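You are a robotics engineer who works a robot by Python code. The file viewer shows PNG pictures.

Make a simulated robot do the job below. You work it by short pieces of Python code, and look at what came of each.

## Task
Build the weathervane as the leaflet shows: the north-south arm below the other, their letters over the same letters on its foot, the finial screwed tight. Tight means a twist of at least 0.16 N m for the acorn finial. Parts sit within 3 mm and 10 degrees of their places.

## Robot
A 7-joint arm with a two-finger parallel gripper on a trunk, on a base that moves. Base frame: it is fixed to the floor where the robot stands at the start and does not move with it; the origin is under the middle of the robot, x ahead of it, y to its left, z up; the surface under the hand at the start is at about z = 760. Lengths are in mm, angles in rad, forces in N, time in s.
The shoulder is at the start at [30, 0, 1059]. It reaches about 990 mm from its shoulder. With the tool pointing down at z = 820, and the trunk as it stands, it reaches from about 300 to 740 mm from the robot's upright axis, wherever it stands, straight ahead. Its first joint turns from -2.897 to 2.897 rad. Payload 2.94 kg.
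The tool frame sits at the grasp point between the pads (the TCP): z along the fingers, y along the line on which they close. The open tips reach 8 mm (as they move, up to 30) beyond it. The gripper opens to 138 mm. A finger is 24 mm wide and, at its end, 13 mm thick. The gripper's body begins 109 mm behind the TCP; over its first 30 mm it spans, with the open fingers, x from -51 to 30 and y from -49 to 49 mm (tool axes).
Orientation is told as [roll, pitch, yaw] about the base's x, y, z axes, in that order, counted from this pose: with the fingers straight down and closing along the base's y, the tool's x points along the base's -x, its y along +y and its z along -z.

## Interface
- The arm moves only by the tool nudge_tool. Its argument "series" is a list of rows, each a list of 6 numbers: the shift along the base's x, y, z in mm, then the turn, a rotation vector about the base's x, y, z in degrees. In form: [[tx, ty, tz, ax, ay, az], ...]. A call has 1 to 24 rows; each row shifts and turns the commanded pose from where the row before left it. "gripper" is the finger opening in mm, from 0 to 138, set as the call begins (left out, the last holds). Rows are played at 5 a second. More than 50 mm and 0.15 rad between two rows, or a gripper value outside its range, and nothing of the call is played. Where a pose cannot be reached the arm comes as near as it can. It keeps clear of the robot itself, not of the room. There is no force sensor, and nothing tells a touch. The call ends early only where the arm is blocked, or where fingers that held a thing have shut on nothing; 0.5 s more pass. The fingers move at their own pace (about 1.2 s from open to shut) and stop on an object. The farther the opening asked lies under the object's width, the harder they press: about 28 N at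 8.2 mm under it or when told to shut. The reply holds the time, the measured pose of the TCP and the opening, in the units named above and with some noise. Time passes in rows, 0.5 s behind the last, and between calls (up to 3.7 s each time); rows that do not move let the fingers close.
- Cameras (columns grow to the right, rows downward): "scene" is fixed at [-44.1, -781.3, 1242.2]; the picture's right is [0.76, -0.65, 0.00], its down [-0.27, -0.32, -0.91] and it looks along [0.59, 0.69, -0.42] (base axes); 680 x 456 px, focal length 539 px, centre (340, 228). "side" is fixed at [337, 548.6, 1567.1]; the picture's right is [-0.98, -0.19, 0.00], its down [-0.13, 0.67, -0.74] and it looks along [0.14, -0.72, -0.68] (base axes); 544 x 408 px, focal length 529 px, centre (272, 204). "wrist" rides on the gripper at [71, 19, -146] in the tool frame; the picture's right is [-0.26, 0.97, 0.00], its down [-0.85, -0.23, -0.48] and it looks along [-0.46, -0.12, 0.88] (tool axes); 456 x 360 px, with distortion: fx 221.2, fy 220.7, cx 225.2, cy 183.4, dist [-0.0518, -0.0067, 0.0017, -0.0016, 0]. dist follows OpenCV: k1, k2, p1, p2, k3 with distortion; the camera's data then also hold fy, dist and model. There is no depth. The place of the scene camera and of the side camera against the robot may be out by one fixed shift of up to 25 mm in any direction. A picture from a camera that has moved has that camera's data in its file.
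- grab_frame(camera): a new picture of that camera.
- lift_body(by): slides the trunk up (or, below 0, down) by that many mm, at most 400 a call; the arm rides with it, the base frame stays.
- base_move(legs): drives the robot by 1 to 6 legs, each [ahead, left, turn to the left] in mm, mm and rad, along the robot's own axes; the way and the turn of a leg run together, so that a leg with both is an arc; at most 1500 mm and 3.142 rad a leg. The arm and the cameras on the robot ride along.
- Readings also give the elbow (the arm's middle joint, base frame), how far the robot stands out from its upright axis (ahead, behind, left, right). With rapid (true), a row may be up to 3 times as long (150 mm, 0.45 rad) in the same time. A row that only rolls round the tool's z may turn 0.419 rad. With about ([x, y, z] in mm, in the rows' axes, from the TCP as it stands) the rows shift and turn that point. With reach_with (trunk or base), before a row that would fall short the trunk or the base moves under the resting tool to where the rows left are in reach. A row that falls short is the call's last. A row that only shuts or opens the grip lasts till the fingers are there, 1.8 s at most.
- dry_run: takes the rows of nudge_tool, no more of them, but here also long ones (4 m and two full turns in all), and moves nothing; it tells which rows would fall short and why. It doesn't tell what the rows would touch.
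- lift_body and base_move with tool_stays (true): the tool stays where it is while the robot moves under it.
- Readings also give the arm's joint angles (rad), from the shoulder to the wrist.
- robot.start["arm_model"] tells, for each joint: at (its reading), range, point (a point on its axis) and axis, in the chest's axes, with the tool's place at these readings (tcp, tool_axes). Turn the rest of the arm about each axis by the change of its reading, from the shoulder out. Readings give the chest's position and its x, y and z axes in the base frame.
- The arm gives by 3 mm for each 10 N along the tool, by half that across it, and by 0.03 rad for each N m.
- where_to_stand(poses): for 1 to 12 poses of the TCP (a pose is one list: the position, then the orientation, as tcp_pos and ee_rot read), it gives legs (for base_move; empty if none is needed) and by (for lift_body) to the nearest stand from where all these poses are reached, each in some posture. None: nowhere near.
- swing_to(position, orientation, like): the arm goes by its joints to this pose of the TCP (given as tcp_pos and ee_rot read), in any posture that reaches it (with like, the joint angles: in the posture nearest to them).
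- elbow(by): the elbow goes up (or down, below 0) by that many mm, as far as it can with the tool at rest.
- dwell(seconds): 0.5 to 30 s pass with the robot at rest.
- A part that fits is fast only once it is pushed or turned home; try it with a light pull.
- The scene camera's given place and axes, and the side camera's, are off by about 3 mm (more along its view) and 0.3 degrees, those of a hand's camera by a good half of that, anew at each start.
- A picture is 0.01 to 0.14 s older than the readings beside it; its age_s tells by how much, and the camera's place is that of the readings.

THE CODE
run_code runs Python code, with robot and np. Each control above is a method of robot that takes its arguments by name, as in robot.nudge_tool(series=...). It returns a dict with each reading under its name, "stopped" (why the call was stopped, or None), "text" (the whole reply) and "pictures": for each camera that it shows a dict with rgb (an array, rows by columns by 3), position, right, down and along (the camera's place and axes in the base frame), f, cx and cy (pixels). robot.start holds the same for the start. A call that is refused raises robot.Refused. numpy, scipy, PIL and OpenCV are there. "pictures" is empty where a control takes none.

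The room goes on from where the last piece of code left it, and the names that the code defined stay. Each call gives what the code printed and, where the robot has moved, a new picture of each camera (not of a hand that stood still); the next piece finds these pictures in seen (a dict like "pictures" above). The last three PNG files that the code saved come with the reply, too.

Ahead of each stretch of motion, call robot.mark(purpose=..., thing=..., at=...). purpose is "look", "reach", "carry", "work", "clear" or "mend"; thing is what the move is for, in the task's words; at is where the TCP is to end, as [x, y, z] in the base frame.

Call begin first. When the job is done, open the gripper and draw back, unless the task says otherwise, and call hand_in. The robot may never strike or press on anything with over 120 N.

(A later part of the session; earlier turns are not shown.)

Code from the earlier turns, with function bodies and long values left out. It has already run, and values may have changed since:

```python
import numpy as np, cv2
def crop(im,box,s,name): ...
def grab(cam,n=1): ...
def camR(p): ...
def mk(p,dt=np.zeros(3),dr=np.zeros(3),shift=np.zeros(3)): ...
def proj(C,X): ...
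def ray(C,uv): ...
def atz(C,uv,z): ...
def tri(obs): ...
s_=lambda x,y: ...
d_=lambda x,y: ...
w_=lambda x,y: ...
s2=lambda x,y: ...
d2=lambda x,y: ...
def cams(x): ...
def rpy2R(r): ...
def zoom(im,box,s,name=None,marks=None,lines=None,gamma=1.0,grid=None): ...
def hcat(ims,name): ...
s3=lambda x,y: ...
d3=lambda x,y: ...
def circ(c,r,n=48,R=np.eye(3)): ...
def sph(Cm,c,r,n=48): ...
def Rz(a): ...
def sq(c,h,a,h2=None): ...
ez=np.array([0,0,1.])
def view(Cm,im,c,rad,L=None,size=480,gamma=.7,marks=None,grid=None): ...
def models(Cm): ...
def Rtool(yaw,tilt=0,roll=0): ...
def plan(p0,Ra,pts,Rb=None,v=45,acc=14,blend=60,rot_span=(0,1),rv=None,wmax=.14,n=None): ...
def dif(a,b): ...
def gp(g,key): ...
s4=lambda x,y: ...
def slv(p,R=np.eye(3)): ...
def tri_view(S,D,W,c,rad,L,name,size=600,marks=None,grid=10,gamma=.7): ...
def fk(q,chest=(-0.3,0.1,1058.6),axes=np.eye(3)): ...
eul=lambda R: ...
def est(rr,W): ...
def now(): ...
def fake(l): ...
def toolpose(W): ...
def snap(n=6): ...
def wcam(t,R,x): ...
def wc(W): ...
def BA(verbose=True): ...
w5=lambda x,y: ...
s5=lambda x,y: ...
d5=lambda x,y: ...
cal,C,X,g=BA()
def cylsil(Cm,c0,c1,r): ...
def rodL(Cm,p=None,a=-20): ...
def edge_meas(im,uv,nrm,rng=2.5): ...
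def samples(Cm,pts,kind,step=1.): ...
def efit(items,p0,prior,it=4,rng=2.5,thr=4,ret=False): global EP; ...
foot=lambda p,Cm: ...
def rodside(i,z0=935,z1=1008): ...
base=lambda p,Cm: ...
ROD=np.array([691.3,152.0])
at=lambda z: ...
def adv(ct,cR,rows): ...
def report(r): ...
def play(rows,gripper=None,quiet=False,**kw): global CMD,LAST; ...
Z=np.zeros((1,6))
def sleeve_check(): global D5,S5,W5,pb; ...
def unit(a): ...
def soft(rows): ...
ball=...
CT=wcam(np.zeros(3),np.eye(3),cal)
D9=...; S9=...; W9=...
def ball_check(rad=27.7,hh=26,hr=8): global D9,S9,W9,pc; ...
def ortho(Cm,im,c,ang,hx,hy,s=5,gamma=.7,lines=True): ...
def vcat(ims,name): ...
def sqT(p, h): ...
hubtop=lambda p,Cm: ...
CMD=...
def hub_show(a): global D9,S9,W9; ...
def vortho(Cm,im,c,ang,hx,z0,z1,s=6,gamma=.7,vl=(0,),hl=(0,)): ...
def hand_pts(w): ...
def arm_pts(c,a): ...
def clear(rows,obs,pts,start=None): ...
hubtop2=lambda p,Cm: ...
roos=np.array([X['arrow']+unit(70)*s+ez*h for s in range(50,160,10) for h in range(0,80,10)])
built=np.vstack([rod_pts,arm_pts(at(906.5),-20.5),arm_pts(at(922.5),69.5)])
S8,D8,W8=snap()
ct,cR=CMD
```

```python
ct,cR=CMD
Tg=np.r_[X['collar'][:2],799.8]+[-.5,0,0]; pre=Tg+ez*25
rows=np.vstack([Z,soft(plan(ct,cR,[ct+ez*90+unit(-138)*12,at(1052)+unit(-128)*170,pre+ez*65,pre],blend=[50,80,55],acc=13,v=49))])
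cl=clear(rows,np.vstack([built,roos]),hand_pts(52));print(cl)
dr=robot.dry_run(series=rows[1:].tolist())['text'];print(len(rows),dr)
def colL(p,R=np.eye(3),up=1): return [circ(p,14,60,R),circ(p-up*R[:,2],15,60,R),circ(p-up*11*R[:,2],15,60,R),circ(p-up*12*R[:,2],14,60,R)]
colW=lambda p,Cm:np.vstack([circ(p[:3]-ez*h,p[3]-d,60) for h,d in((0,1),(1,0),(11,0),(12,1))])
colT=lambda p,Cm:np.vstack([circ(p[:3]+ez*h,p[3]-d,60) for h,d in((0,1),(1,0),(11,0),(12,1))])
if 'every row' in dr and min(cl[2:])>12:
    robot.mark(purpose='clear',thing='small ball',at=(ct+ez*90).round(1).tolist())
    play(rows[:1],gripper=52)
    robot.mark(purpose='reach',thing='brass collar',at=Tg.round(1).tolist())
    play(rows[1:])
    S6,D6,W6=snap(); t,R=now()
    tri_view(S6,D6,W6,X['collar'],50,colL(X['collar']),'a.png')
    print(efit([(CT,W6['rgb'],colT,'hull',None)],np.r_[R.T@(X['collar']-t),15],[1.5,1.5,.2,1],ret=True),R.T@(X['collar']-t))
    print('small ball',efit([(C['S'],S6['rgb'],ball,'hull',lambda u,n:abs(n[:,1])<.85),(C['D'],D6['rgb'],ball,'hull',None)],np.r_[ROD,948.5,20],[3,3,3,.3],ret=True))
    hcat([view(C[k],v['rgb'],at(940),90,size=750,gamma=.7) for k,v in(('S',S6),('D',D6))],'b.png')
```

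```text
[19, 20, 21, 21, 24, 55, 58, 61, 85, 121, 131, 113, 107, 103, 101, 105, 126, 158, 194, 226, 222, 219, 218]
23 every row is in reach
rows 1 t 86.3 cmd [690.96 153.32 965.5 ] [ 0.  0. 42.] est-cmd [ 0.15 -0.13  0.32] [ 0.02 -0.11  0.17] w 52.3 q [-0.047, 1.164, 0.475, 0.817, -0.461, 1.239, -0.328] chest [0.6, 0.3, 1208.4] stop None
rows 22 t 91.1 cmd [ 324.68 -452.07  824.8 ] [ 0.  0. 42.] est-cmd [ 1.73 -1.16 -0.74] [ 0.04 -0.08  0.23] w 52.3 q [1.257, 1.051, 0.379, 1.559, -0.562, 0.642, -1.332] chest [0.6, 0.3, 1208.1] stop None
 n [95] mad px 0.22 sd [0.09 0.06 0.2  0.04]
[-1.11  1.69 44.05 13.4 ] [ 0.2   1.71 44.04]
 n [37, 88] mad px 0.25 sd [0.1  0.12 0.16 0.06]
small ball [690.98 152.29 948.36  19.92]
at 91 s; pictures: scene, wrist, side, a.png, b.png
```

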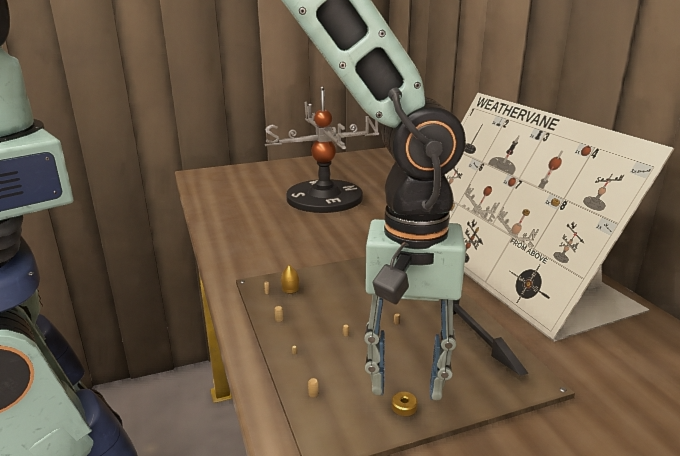

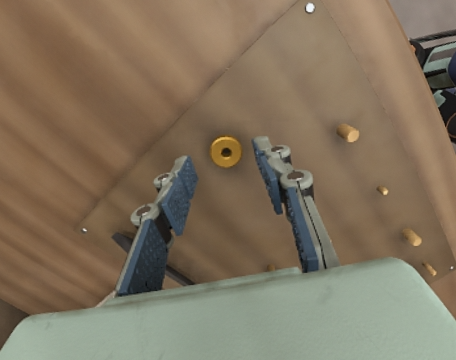

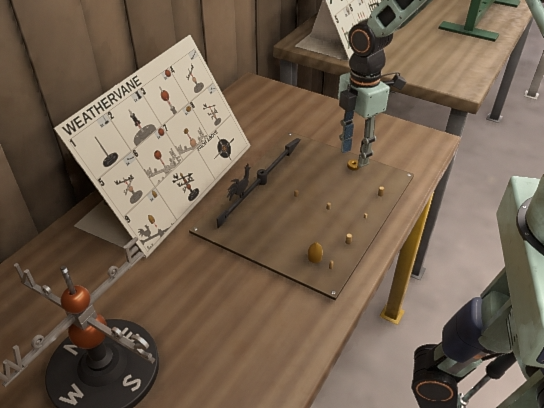

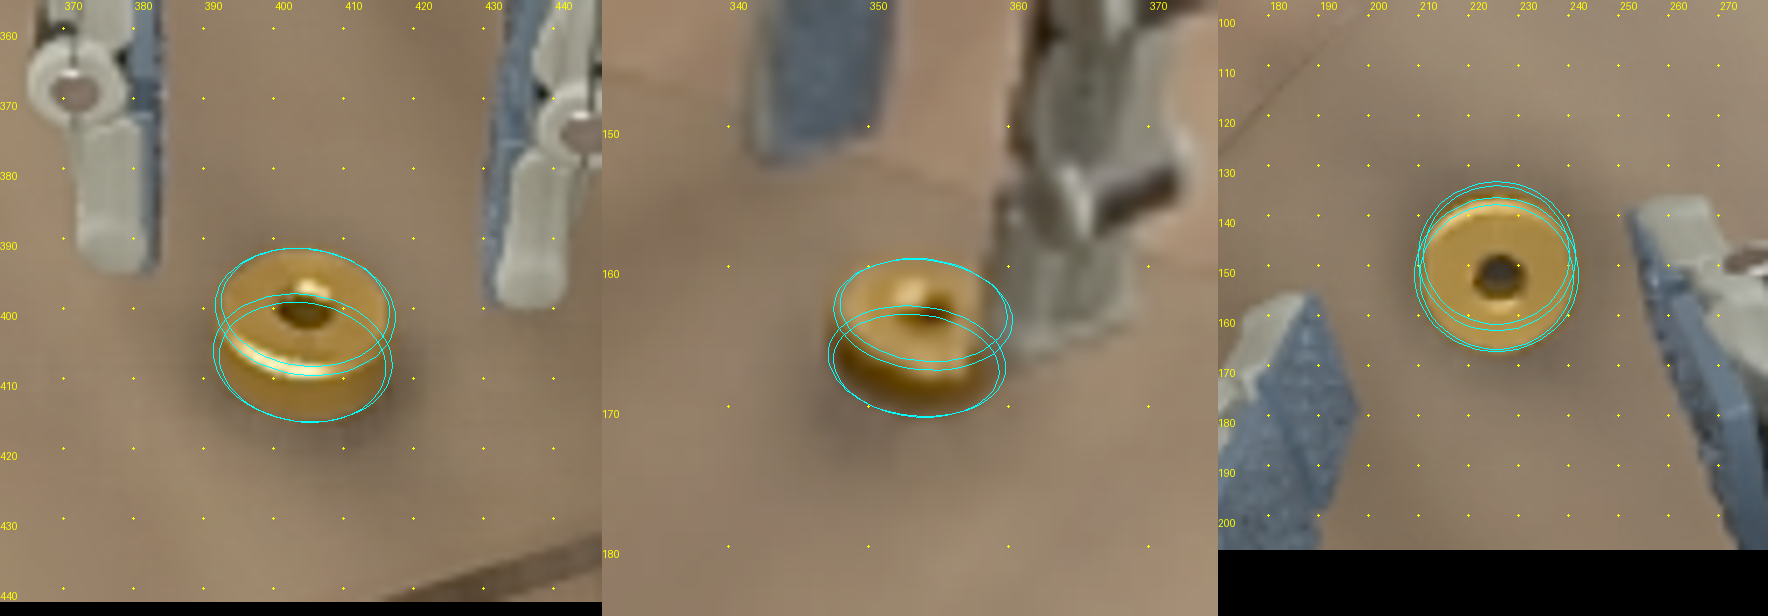

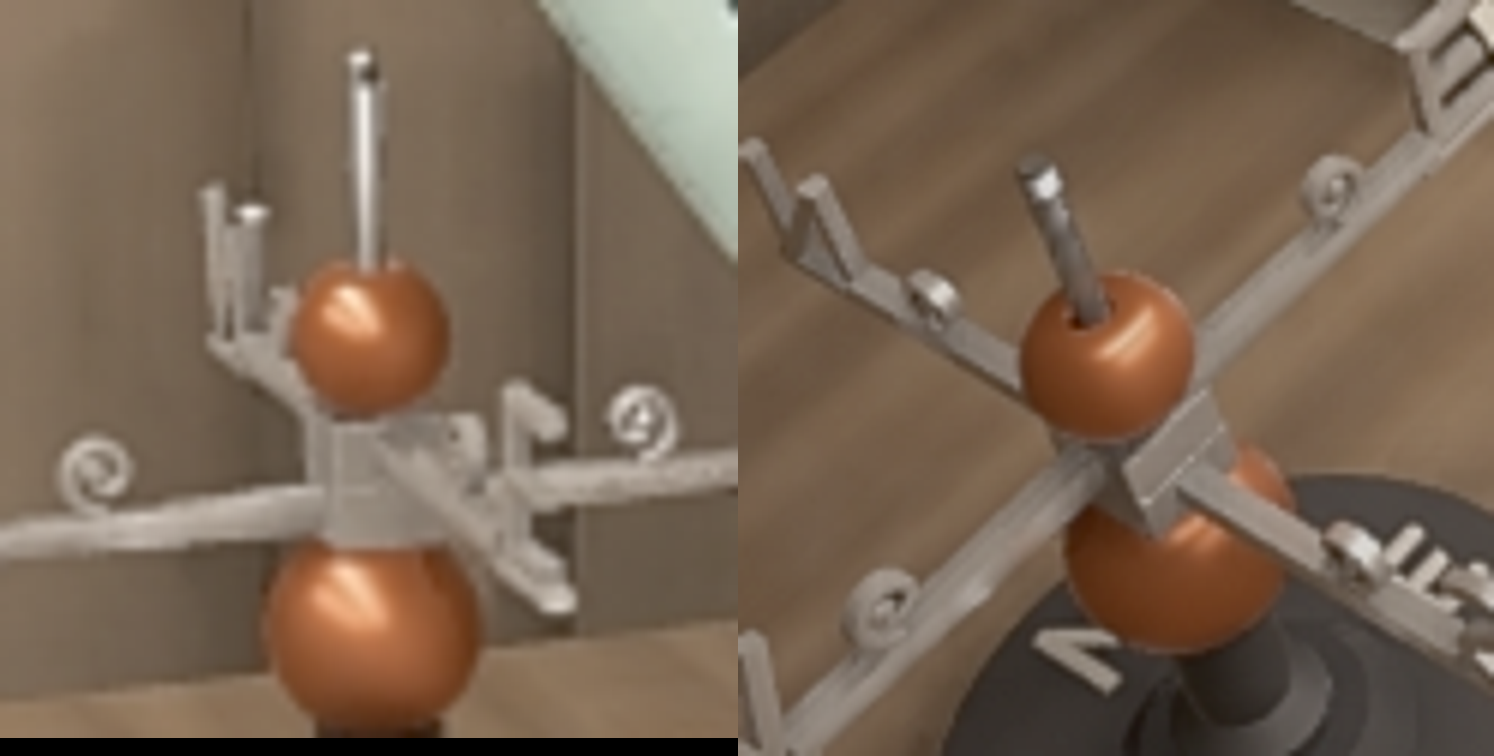

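```python
ct,cR=CMD
play(soft(plan(ct,cR,[Tg+cR[:,1]*1.2+ez*.3],v=12,acc=6)))
S7,D7,W7=snap(); t,R=now()
topc=lambda p,Cm:circ(p[:3],p[3],80)
pw=efit([(CT,W7['rgb'],topc,'hull',None)],np.r_[R.T@(X['collar']-t),15],[1.5,1.5,.2,1],ret=True);print(pw,R.T@(X['collar']-t))
tri_view(S7,D7,W7,X['collar'],45,colL(X['collar']),'a.png')
```

```text
rows 5 t 92.4 cmd [ 323.88 -451.17  800.1 ] [ 0.  0. 42.] est-cmd [ 1.16 -0.56  1.47] [ 0.07 -0.01  0.2 ] w 52.3 q [1.244, 1.096, 0.358, 1.545, -0.574, 0.609, -1.323] chest [0.6, 0.3, 1208.1] stop None
 n [95] mad px 0.25 sd [0.1  0.08 0.2  0.04]
[ 0.34 -0.24 21.55 14.49] [ 0.14 -0.36 21.55]
at 92 s; pictures: scene, wrist, side, a.png
```

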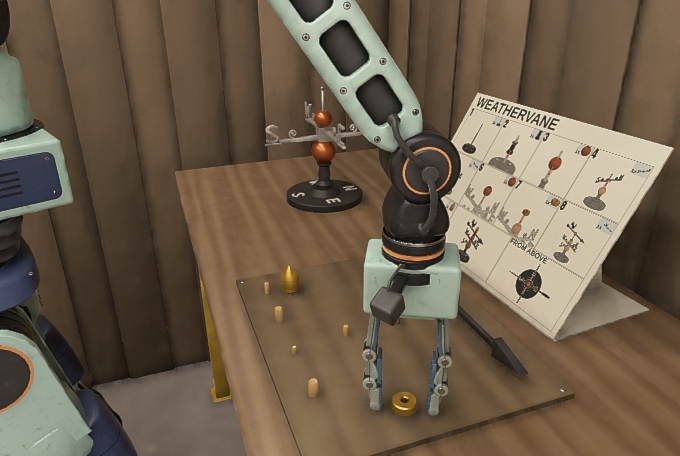

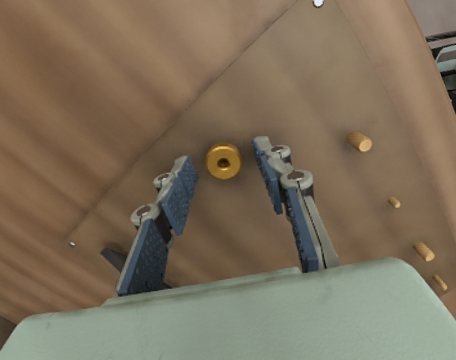

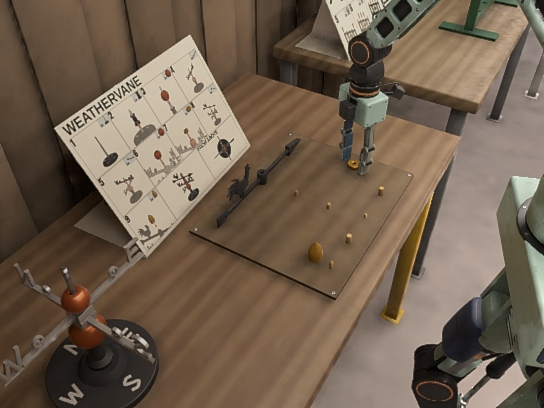

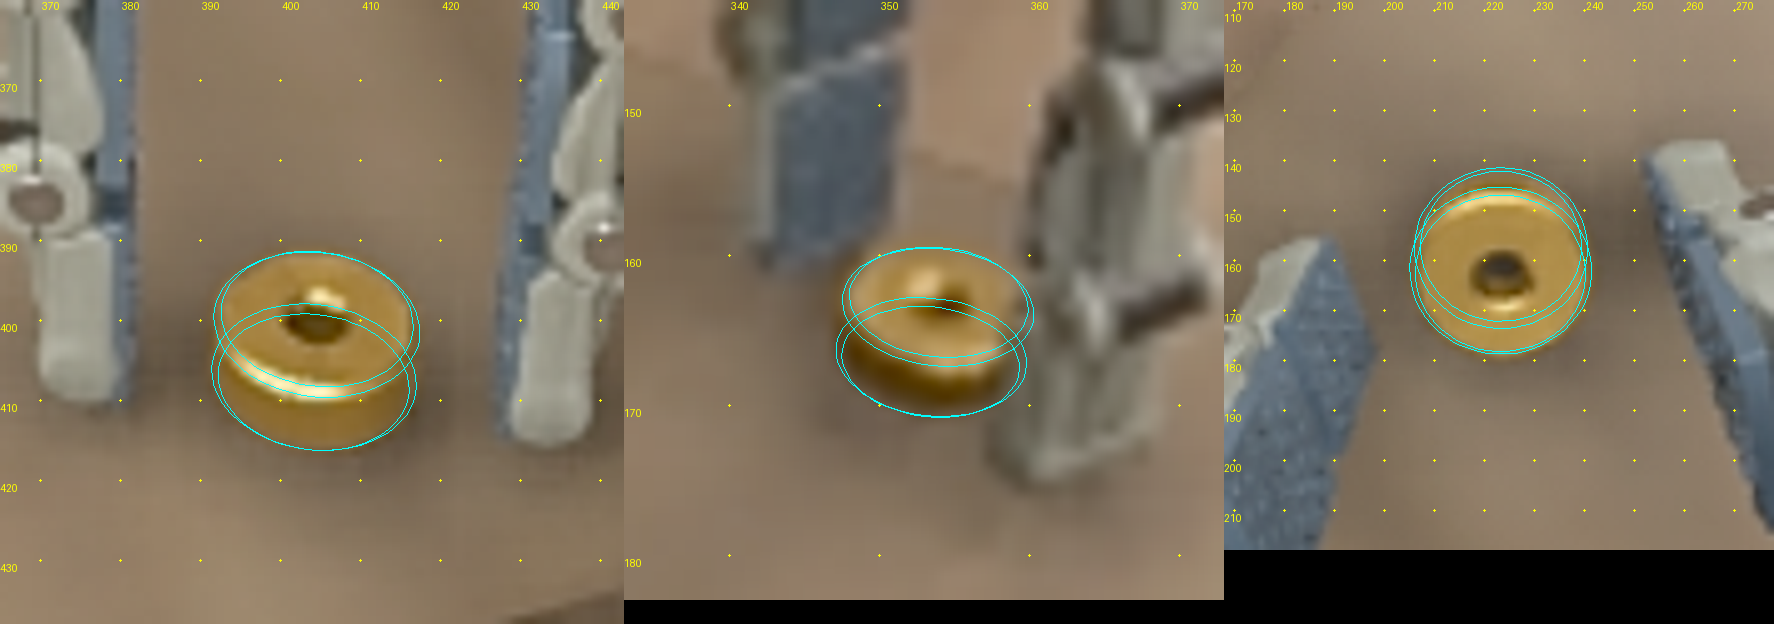

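```python
r=play([[0,0,-.8,0,0,0],np.zeros(6)],gripper=18)
S8,D8,W8=snap(); t,R=now()
pw=efit([(CT,W8['rgb'],topc,'hull',None)],np.r_[R.T@(X['collar']-t),14.5],[1.5,1.5,.2,1],ret=True);print(pw)
hc=np.array([pw[0],0,pw[2]])
def col_check():
    global S9,D9,W9
    S9,D9,W9=snap(); t,R=now(); c=t+R@hc+[.47,-.55,0]; print('collar top est',c)
    print('in hand',efit([(CT,W9['rgb'],topc,'hull',None)],pw,[1.5,1.5,.2,1]))
    print('ball by wrist',efit([(wc(W9),W9['rgb'],ball,'hull',lambda u,n:np.hypot(u[:,0]-223,u[:,1]-160)>21)],np.r_[ROD,948.4,19.9],[2,2,.3,.3],ret=True),'collar',t+R@hc)
    tri_view(S9,D9,W9,c-8*ez,45,lambda cm:colL(c)+rodL(cm,at(1016.5))[:3]+[sph(cm,at(948.4),19.9)],'a.png')
    tri_view(S9,D9,W9,c-8*ez,45,[],'b.png')
if 26<r['width']<32:
    ct,cR=CMD; Rp=cR; Tp=np.array([690.5,152.9,1016.5+12+6])-Rp@hc
    rows=soft(plan(ct,cR,[ct+ez*110+[15,25,0],Tp+np.array([-85,-150,20]),Tp],Rp,blend=[70,90],v=49,acc=12))
    cl=clear(rows,np.vstack([built,roos]),np.vstack([hand_pts(30),circ(hc+[0,0,12],14)]));print(cl)
    dr=robot.dry_run(series=rows.tolist())['text'];print(len(rows),dr)
    if 'every row' in dr:
        robot.mark(purpose='carry',thing='brass collar',at=(at(978.5)-Rp@hc).round(1).tolist())
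        play(rows); col_check()
```

```text
rows 2 t 93.4 cmd [ 323.88 -451.17  799.3 ] [ 0.  0. 42.] est-cmd [1.64 0.07 1.06] [ 0.1  -0.05  0.15] w 29.7 q [1.243, 1.098, 0.356, 1.545, -0.574, 0.607, -1.321] chest [0.6, 0.3, 1208.1] stop None
 n [100] mad px 0.27 sd [0.09 0.06 0.2  0.04]
[ 1.28  0.65 20.34 14.6 ]
[211, 212, 213, 201, 170, 137, 116, 111, 113, 118, 125, 142, 124, 93, 75, 72, 52, 21, 10, 10, 12]
21 every row is in reach
rows 21 t 98.0 cmd [ 691.45  153.76 1054.84] [ 0.  0. 42.] est-cmd [0.26 0.1  1.37] [ 0.02 -0.    0.15] w 29.7 q [-0.056, 1.086, 0.508, 0.712, -0.45, 1.417, -0.353] chest [0.8, 1.2, 1210.2] stop None
collar top est [ 691.24  152.45 1035.87]
in hand [ 0.87  0.08 20.33 15.15]
 n [74] mad px 0.23 sd [0.12 0.09 0.3  0.08]
ball by wrist [690.9  153.58 948.4   19.84] collar [ 690.77  153.   1035.87]
at 98 s; pictures: scene, wrist, side, a.png, b.png
```

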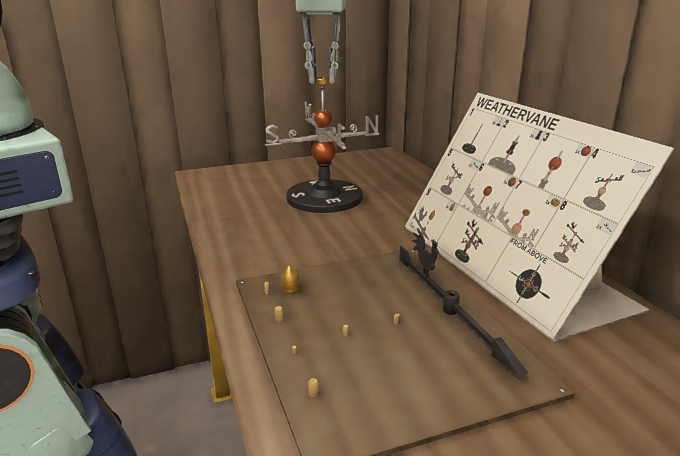

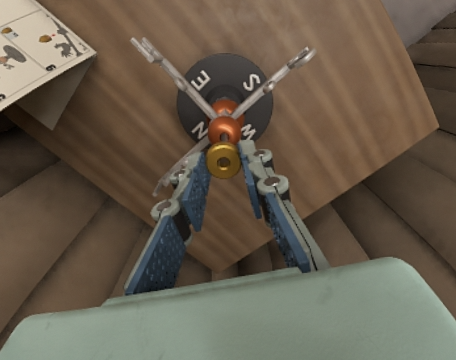

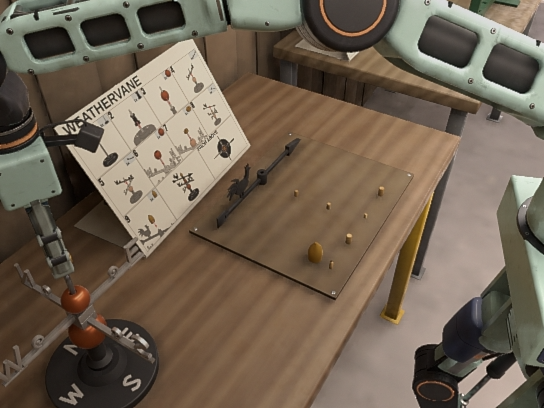

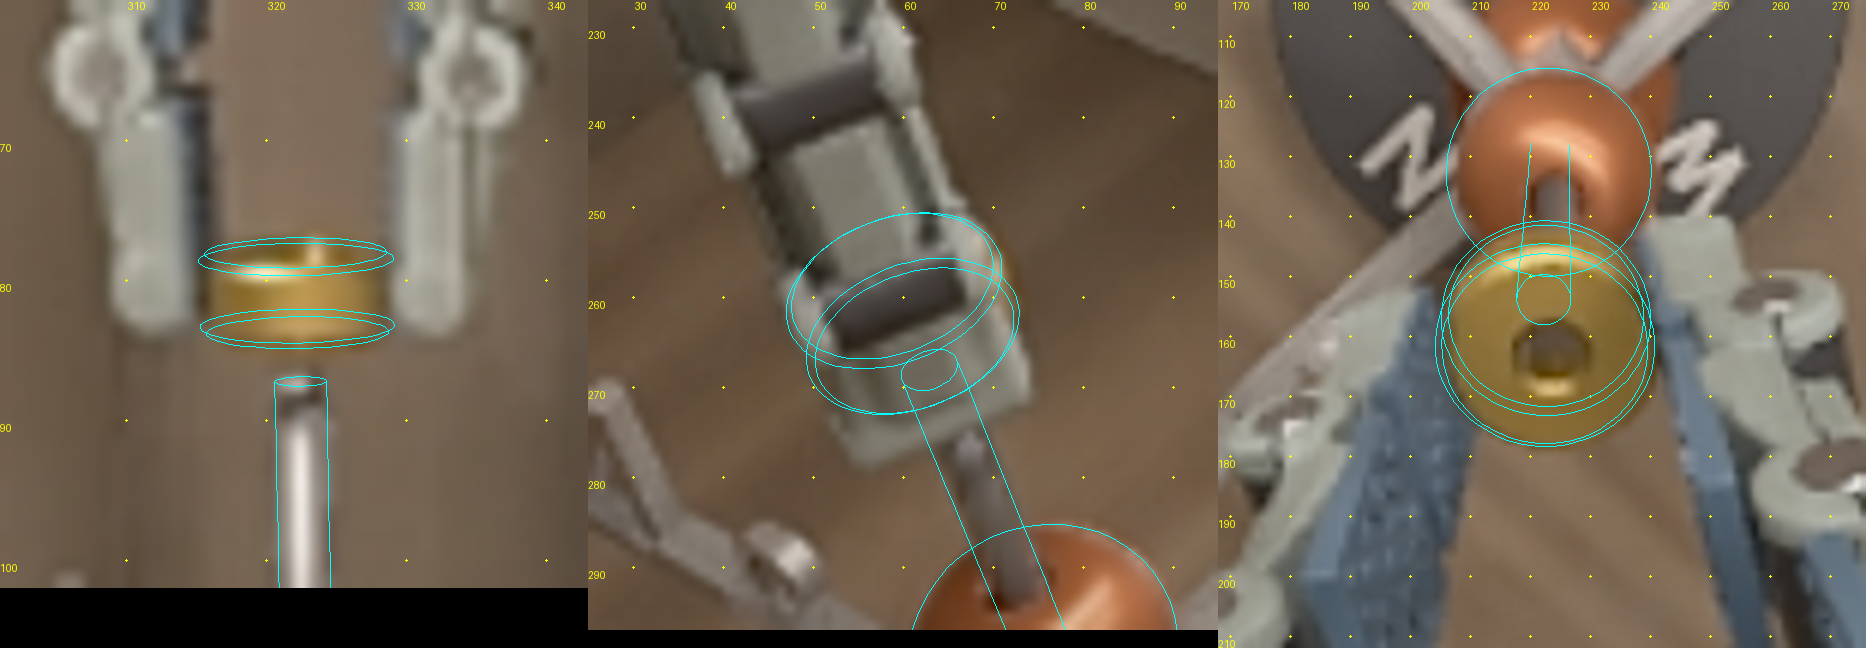

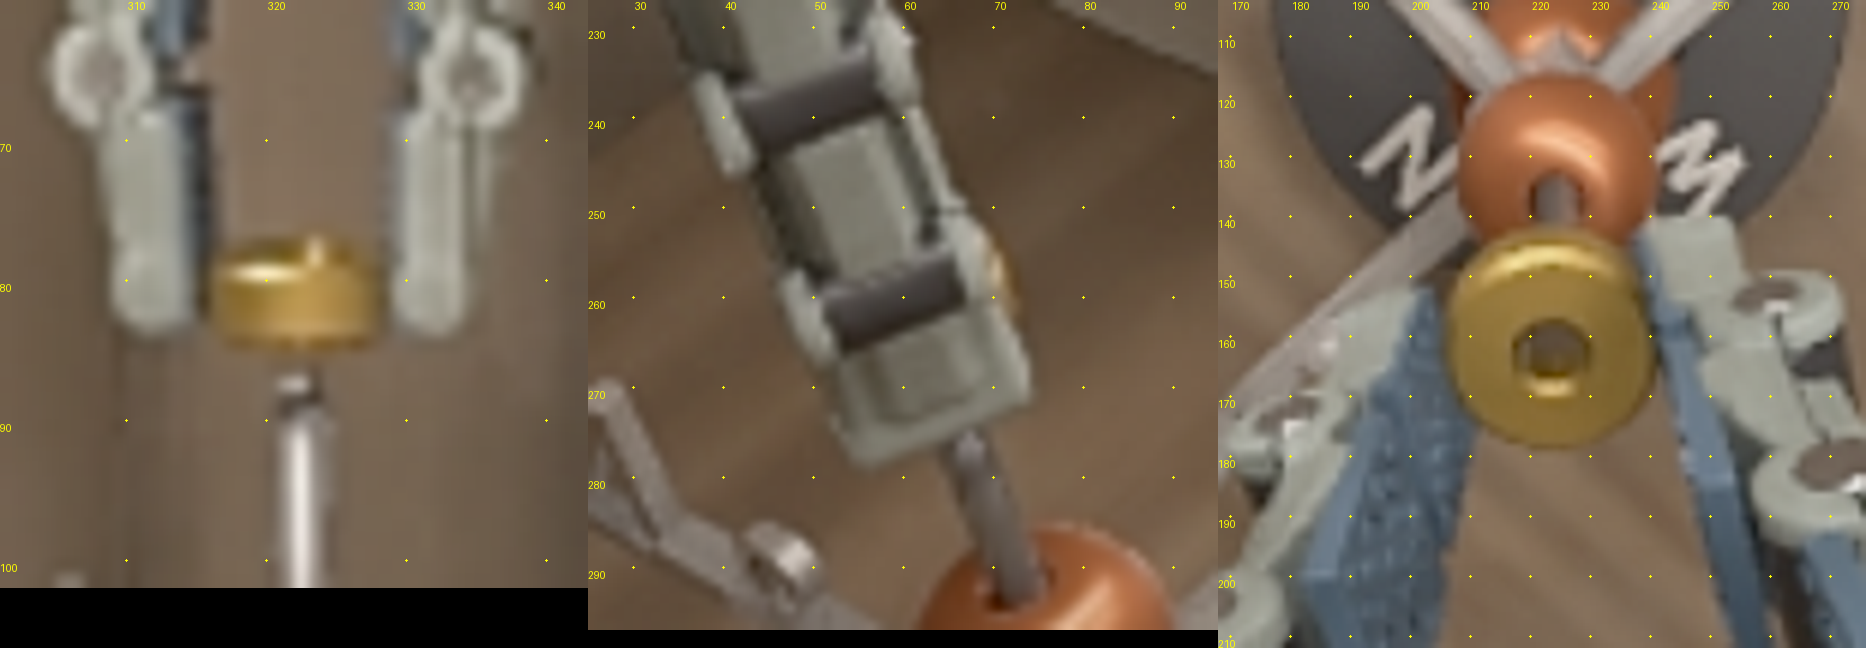

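```python
hc[0]=.9
play([[-.05,-.8,-2,0,0,0],[0,0,-3,0,0,0],[0,0,-3,0,0,0],[0,0,-3.5,0,0,0],[0,0,-4,0,0,0],[0,0,-3.5,0,0,0]])
col_check()
```

```text
rows 6 t 99.5 cmd [ 691.4   152.96 1035.84] [ 0.  0. 42.] est-cmd [ 0.04 -0.44  5.3 ] [0.11 0.09 0.19] w 29.7 q [-0.054, 1.101, 0.503, 0.728, -0.45, 1.389, -0.351] chest [-0.7, -0.0, 1209.6] stop None
collar top est [ 691.21  151.4  1020.8 ]
in hand [ 1.25  0.95 20.34 14.59]
 n [65] mad px 0.21 sd [0.13 0.1  0.3  0.09]
ball by wrist [690.69 152.43 948.39  19.79] collar [ 690.74  151.95 1020.8 ]
at 100 s; pictures: scene, wrist, side, a.png, b.png
```

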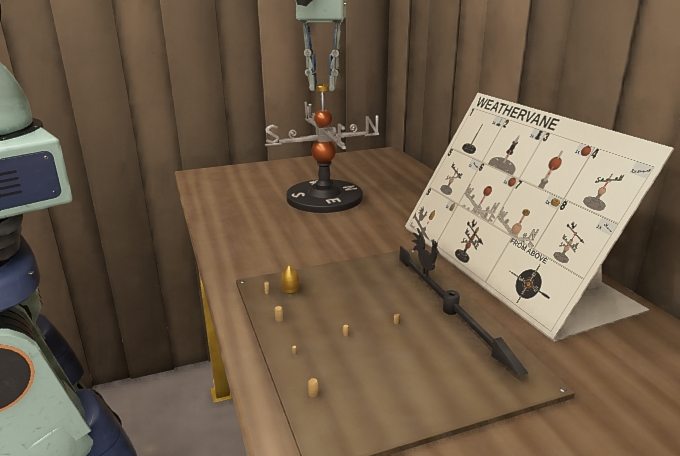

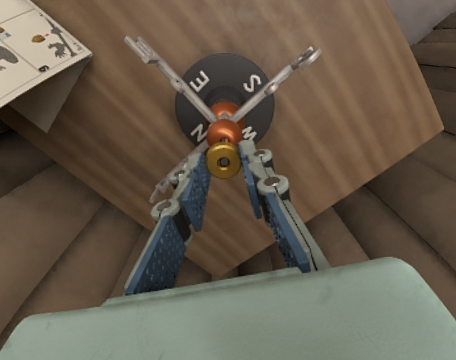

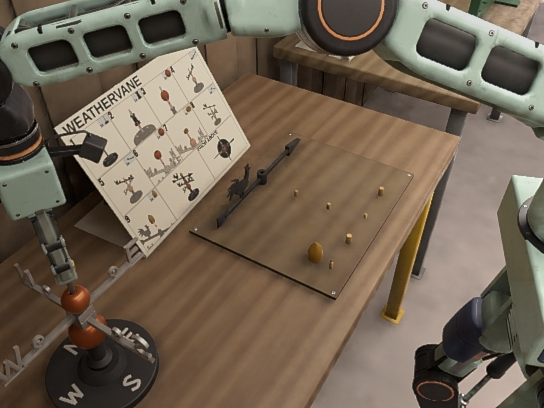

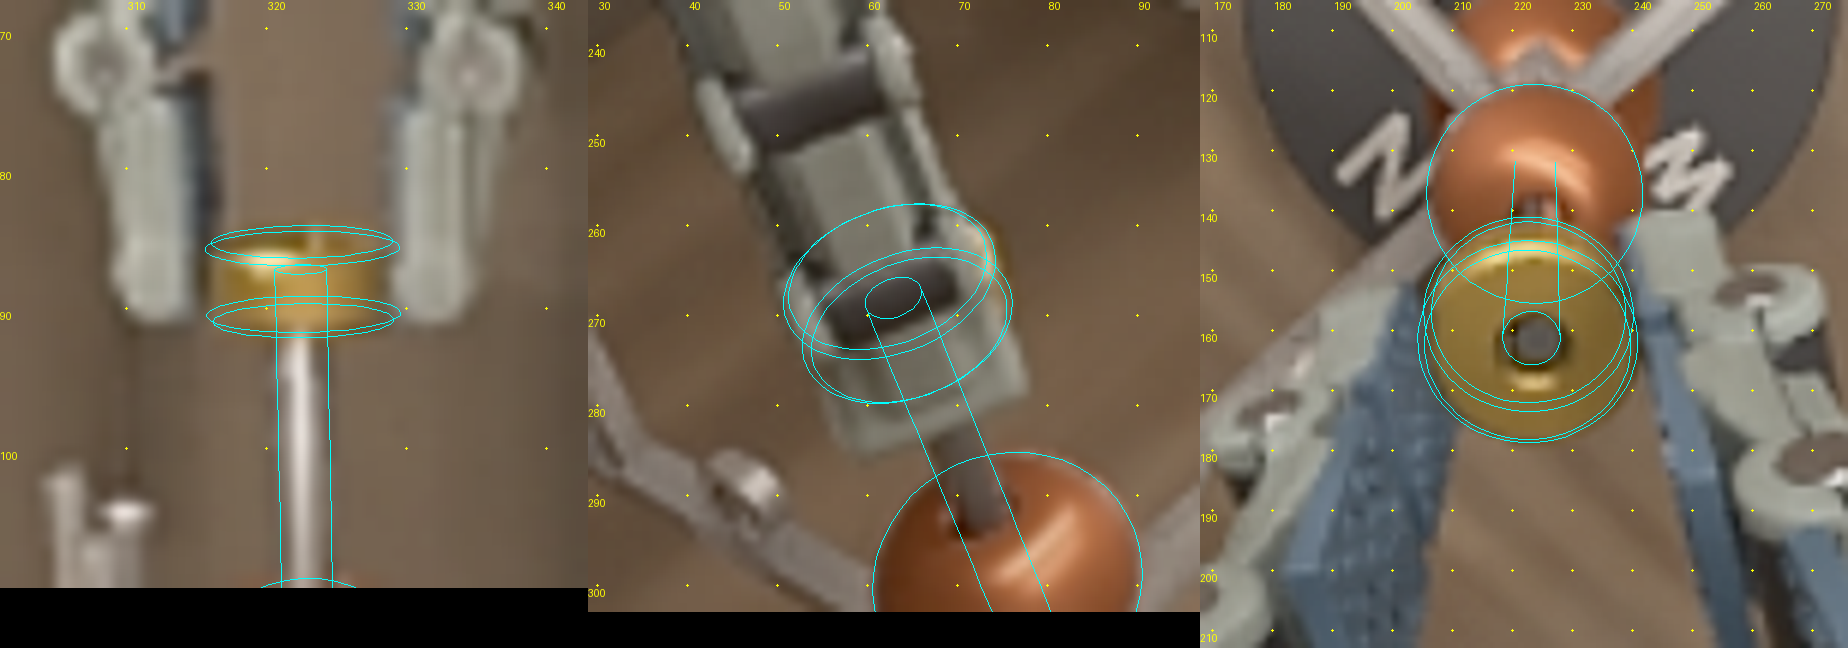

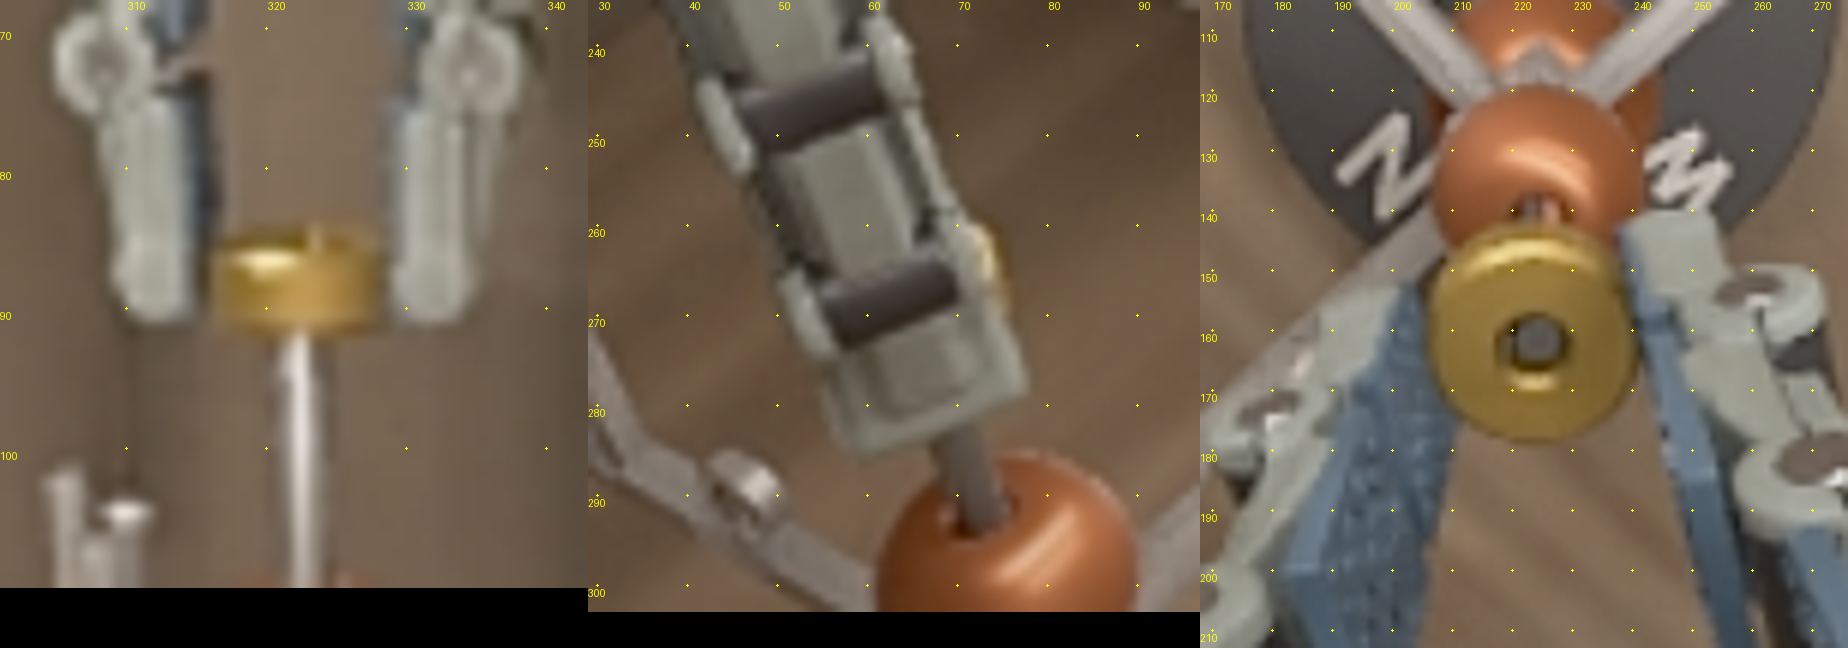

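```python
play([[.15,.6,2,0,0,0],[0,0,0,0,0,0],[0,0,-2,0,0,0],[0,0,-2,0,0,0]])
col_check()
```

```text
rows 4 t 100.7 cmd [ 691.55  153.56 1033.84] [ 0.  0. 42.] est-cmd [-0.48 -1.03 -0.26] [0.06 0.17 0.14] w 29.7 q [-0.052, 1.105, 0.501, 0.74, -0.45, 1.377, -0.347] chest [-0.7, 0.6, 1209.0] stop None
collar top est [ 690.81  151.4  1013.25]
in hand [ 1.21  0.9  20.34 14.66]
 n [65] mad px 0.36 sd [0.16 0.13 0.3  0.11]
ball by wrist [690.54 152.49 948.4   19.94] collar [ 690.34  151.95 1013.25]
at 101 s; pictures: scene, wrist, side, a.png, b.png
```

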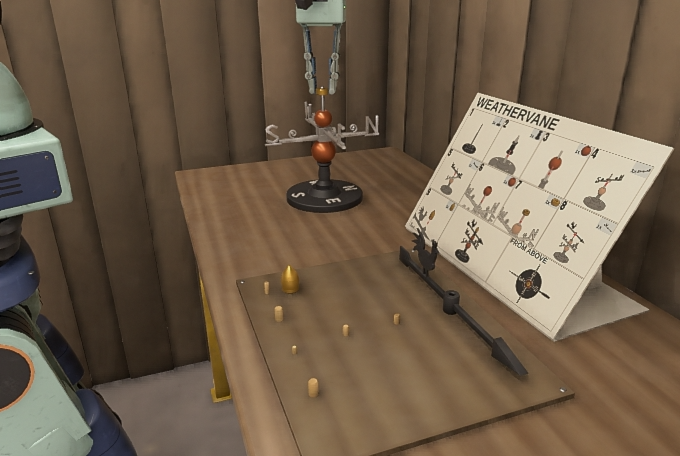

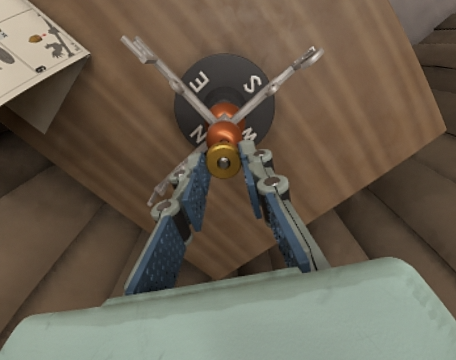

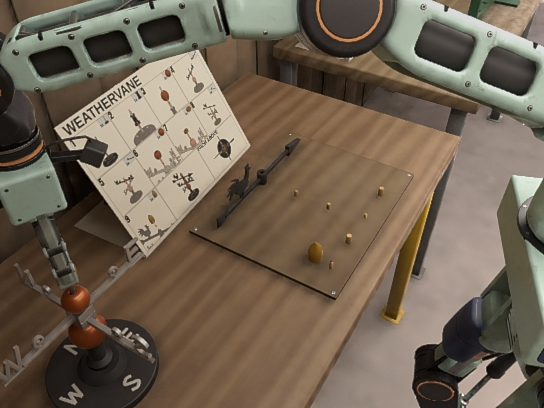

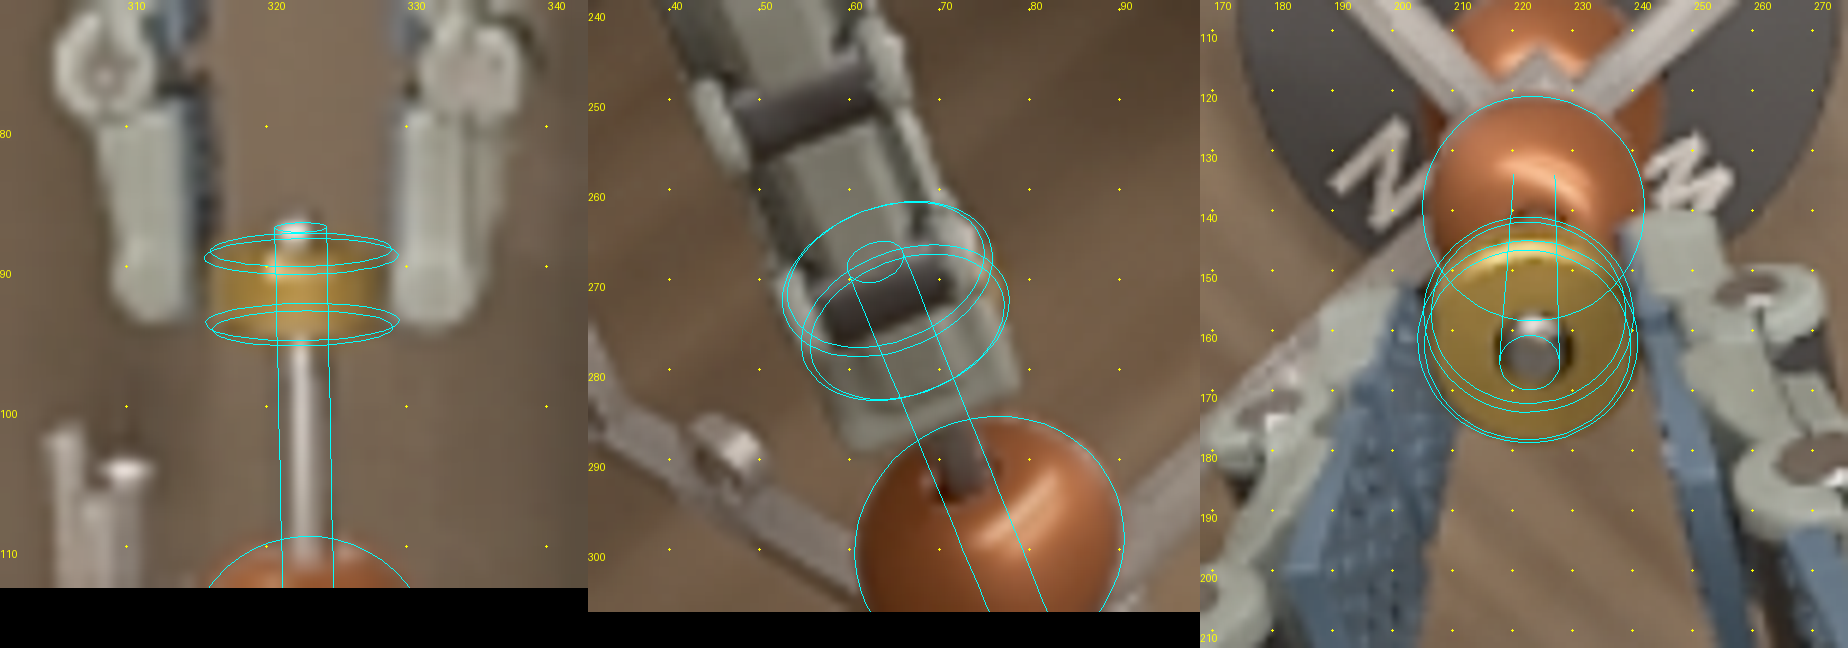

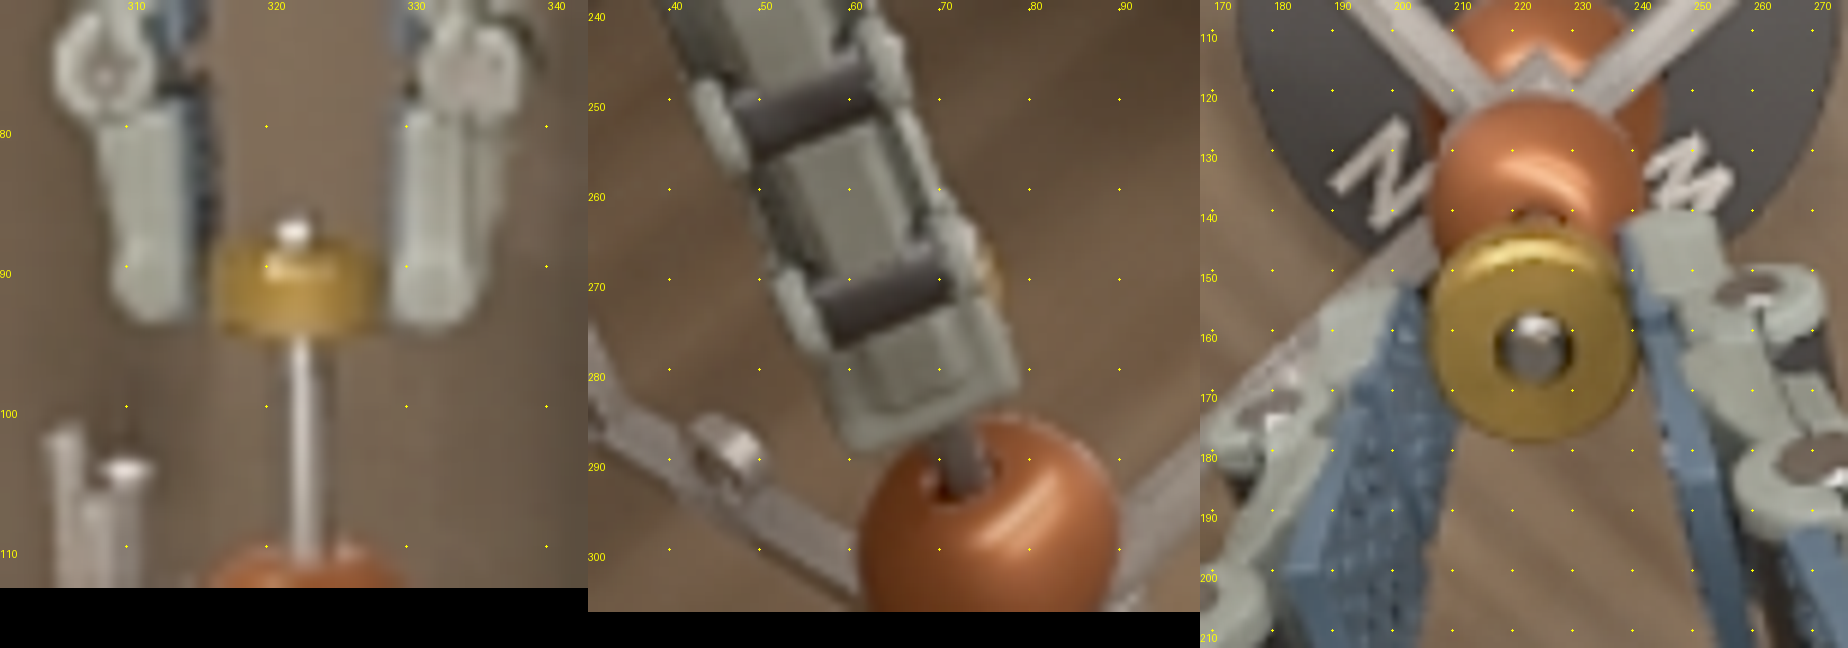

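```python
ct,cR=CMD
play(plan(ct,cR,[ct+[.2,0,-35.5]],v=10,acc=3.5))
S9,D9,W9=snap(); t,R=now(); c=t+R@hc+[.47,-.55,0]; print(c)
tri_view(S9,D9,W9,c-8*ez,50,[],'b.png')
vcat([vortho(C[k],v['rgb'],X['arrow']-15*ez,70,185,-25,95,s=4,vl=(-16,0,16),hl=(-15,0,15)) for k,v in(('S',S9),('D',D9))],'a.png')
```

```text
rows 6 t 102.1 cmd [691.75 153.56 998.34] [ 0.  0. 42.] est-cmd [-0.99 -0.8   0.78] [-0.06  0.09  0.13] w 29.7 q [-0.049, 1.133, 0.487, 0.785, -0.456, 1.304, -0.335] chest [-0.5, 0.5, 1209.0] stop None
[690.54 151.59 978.78]
at 102 s; pictures: scene, wrist, side, b.png, a.png
```

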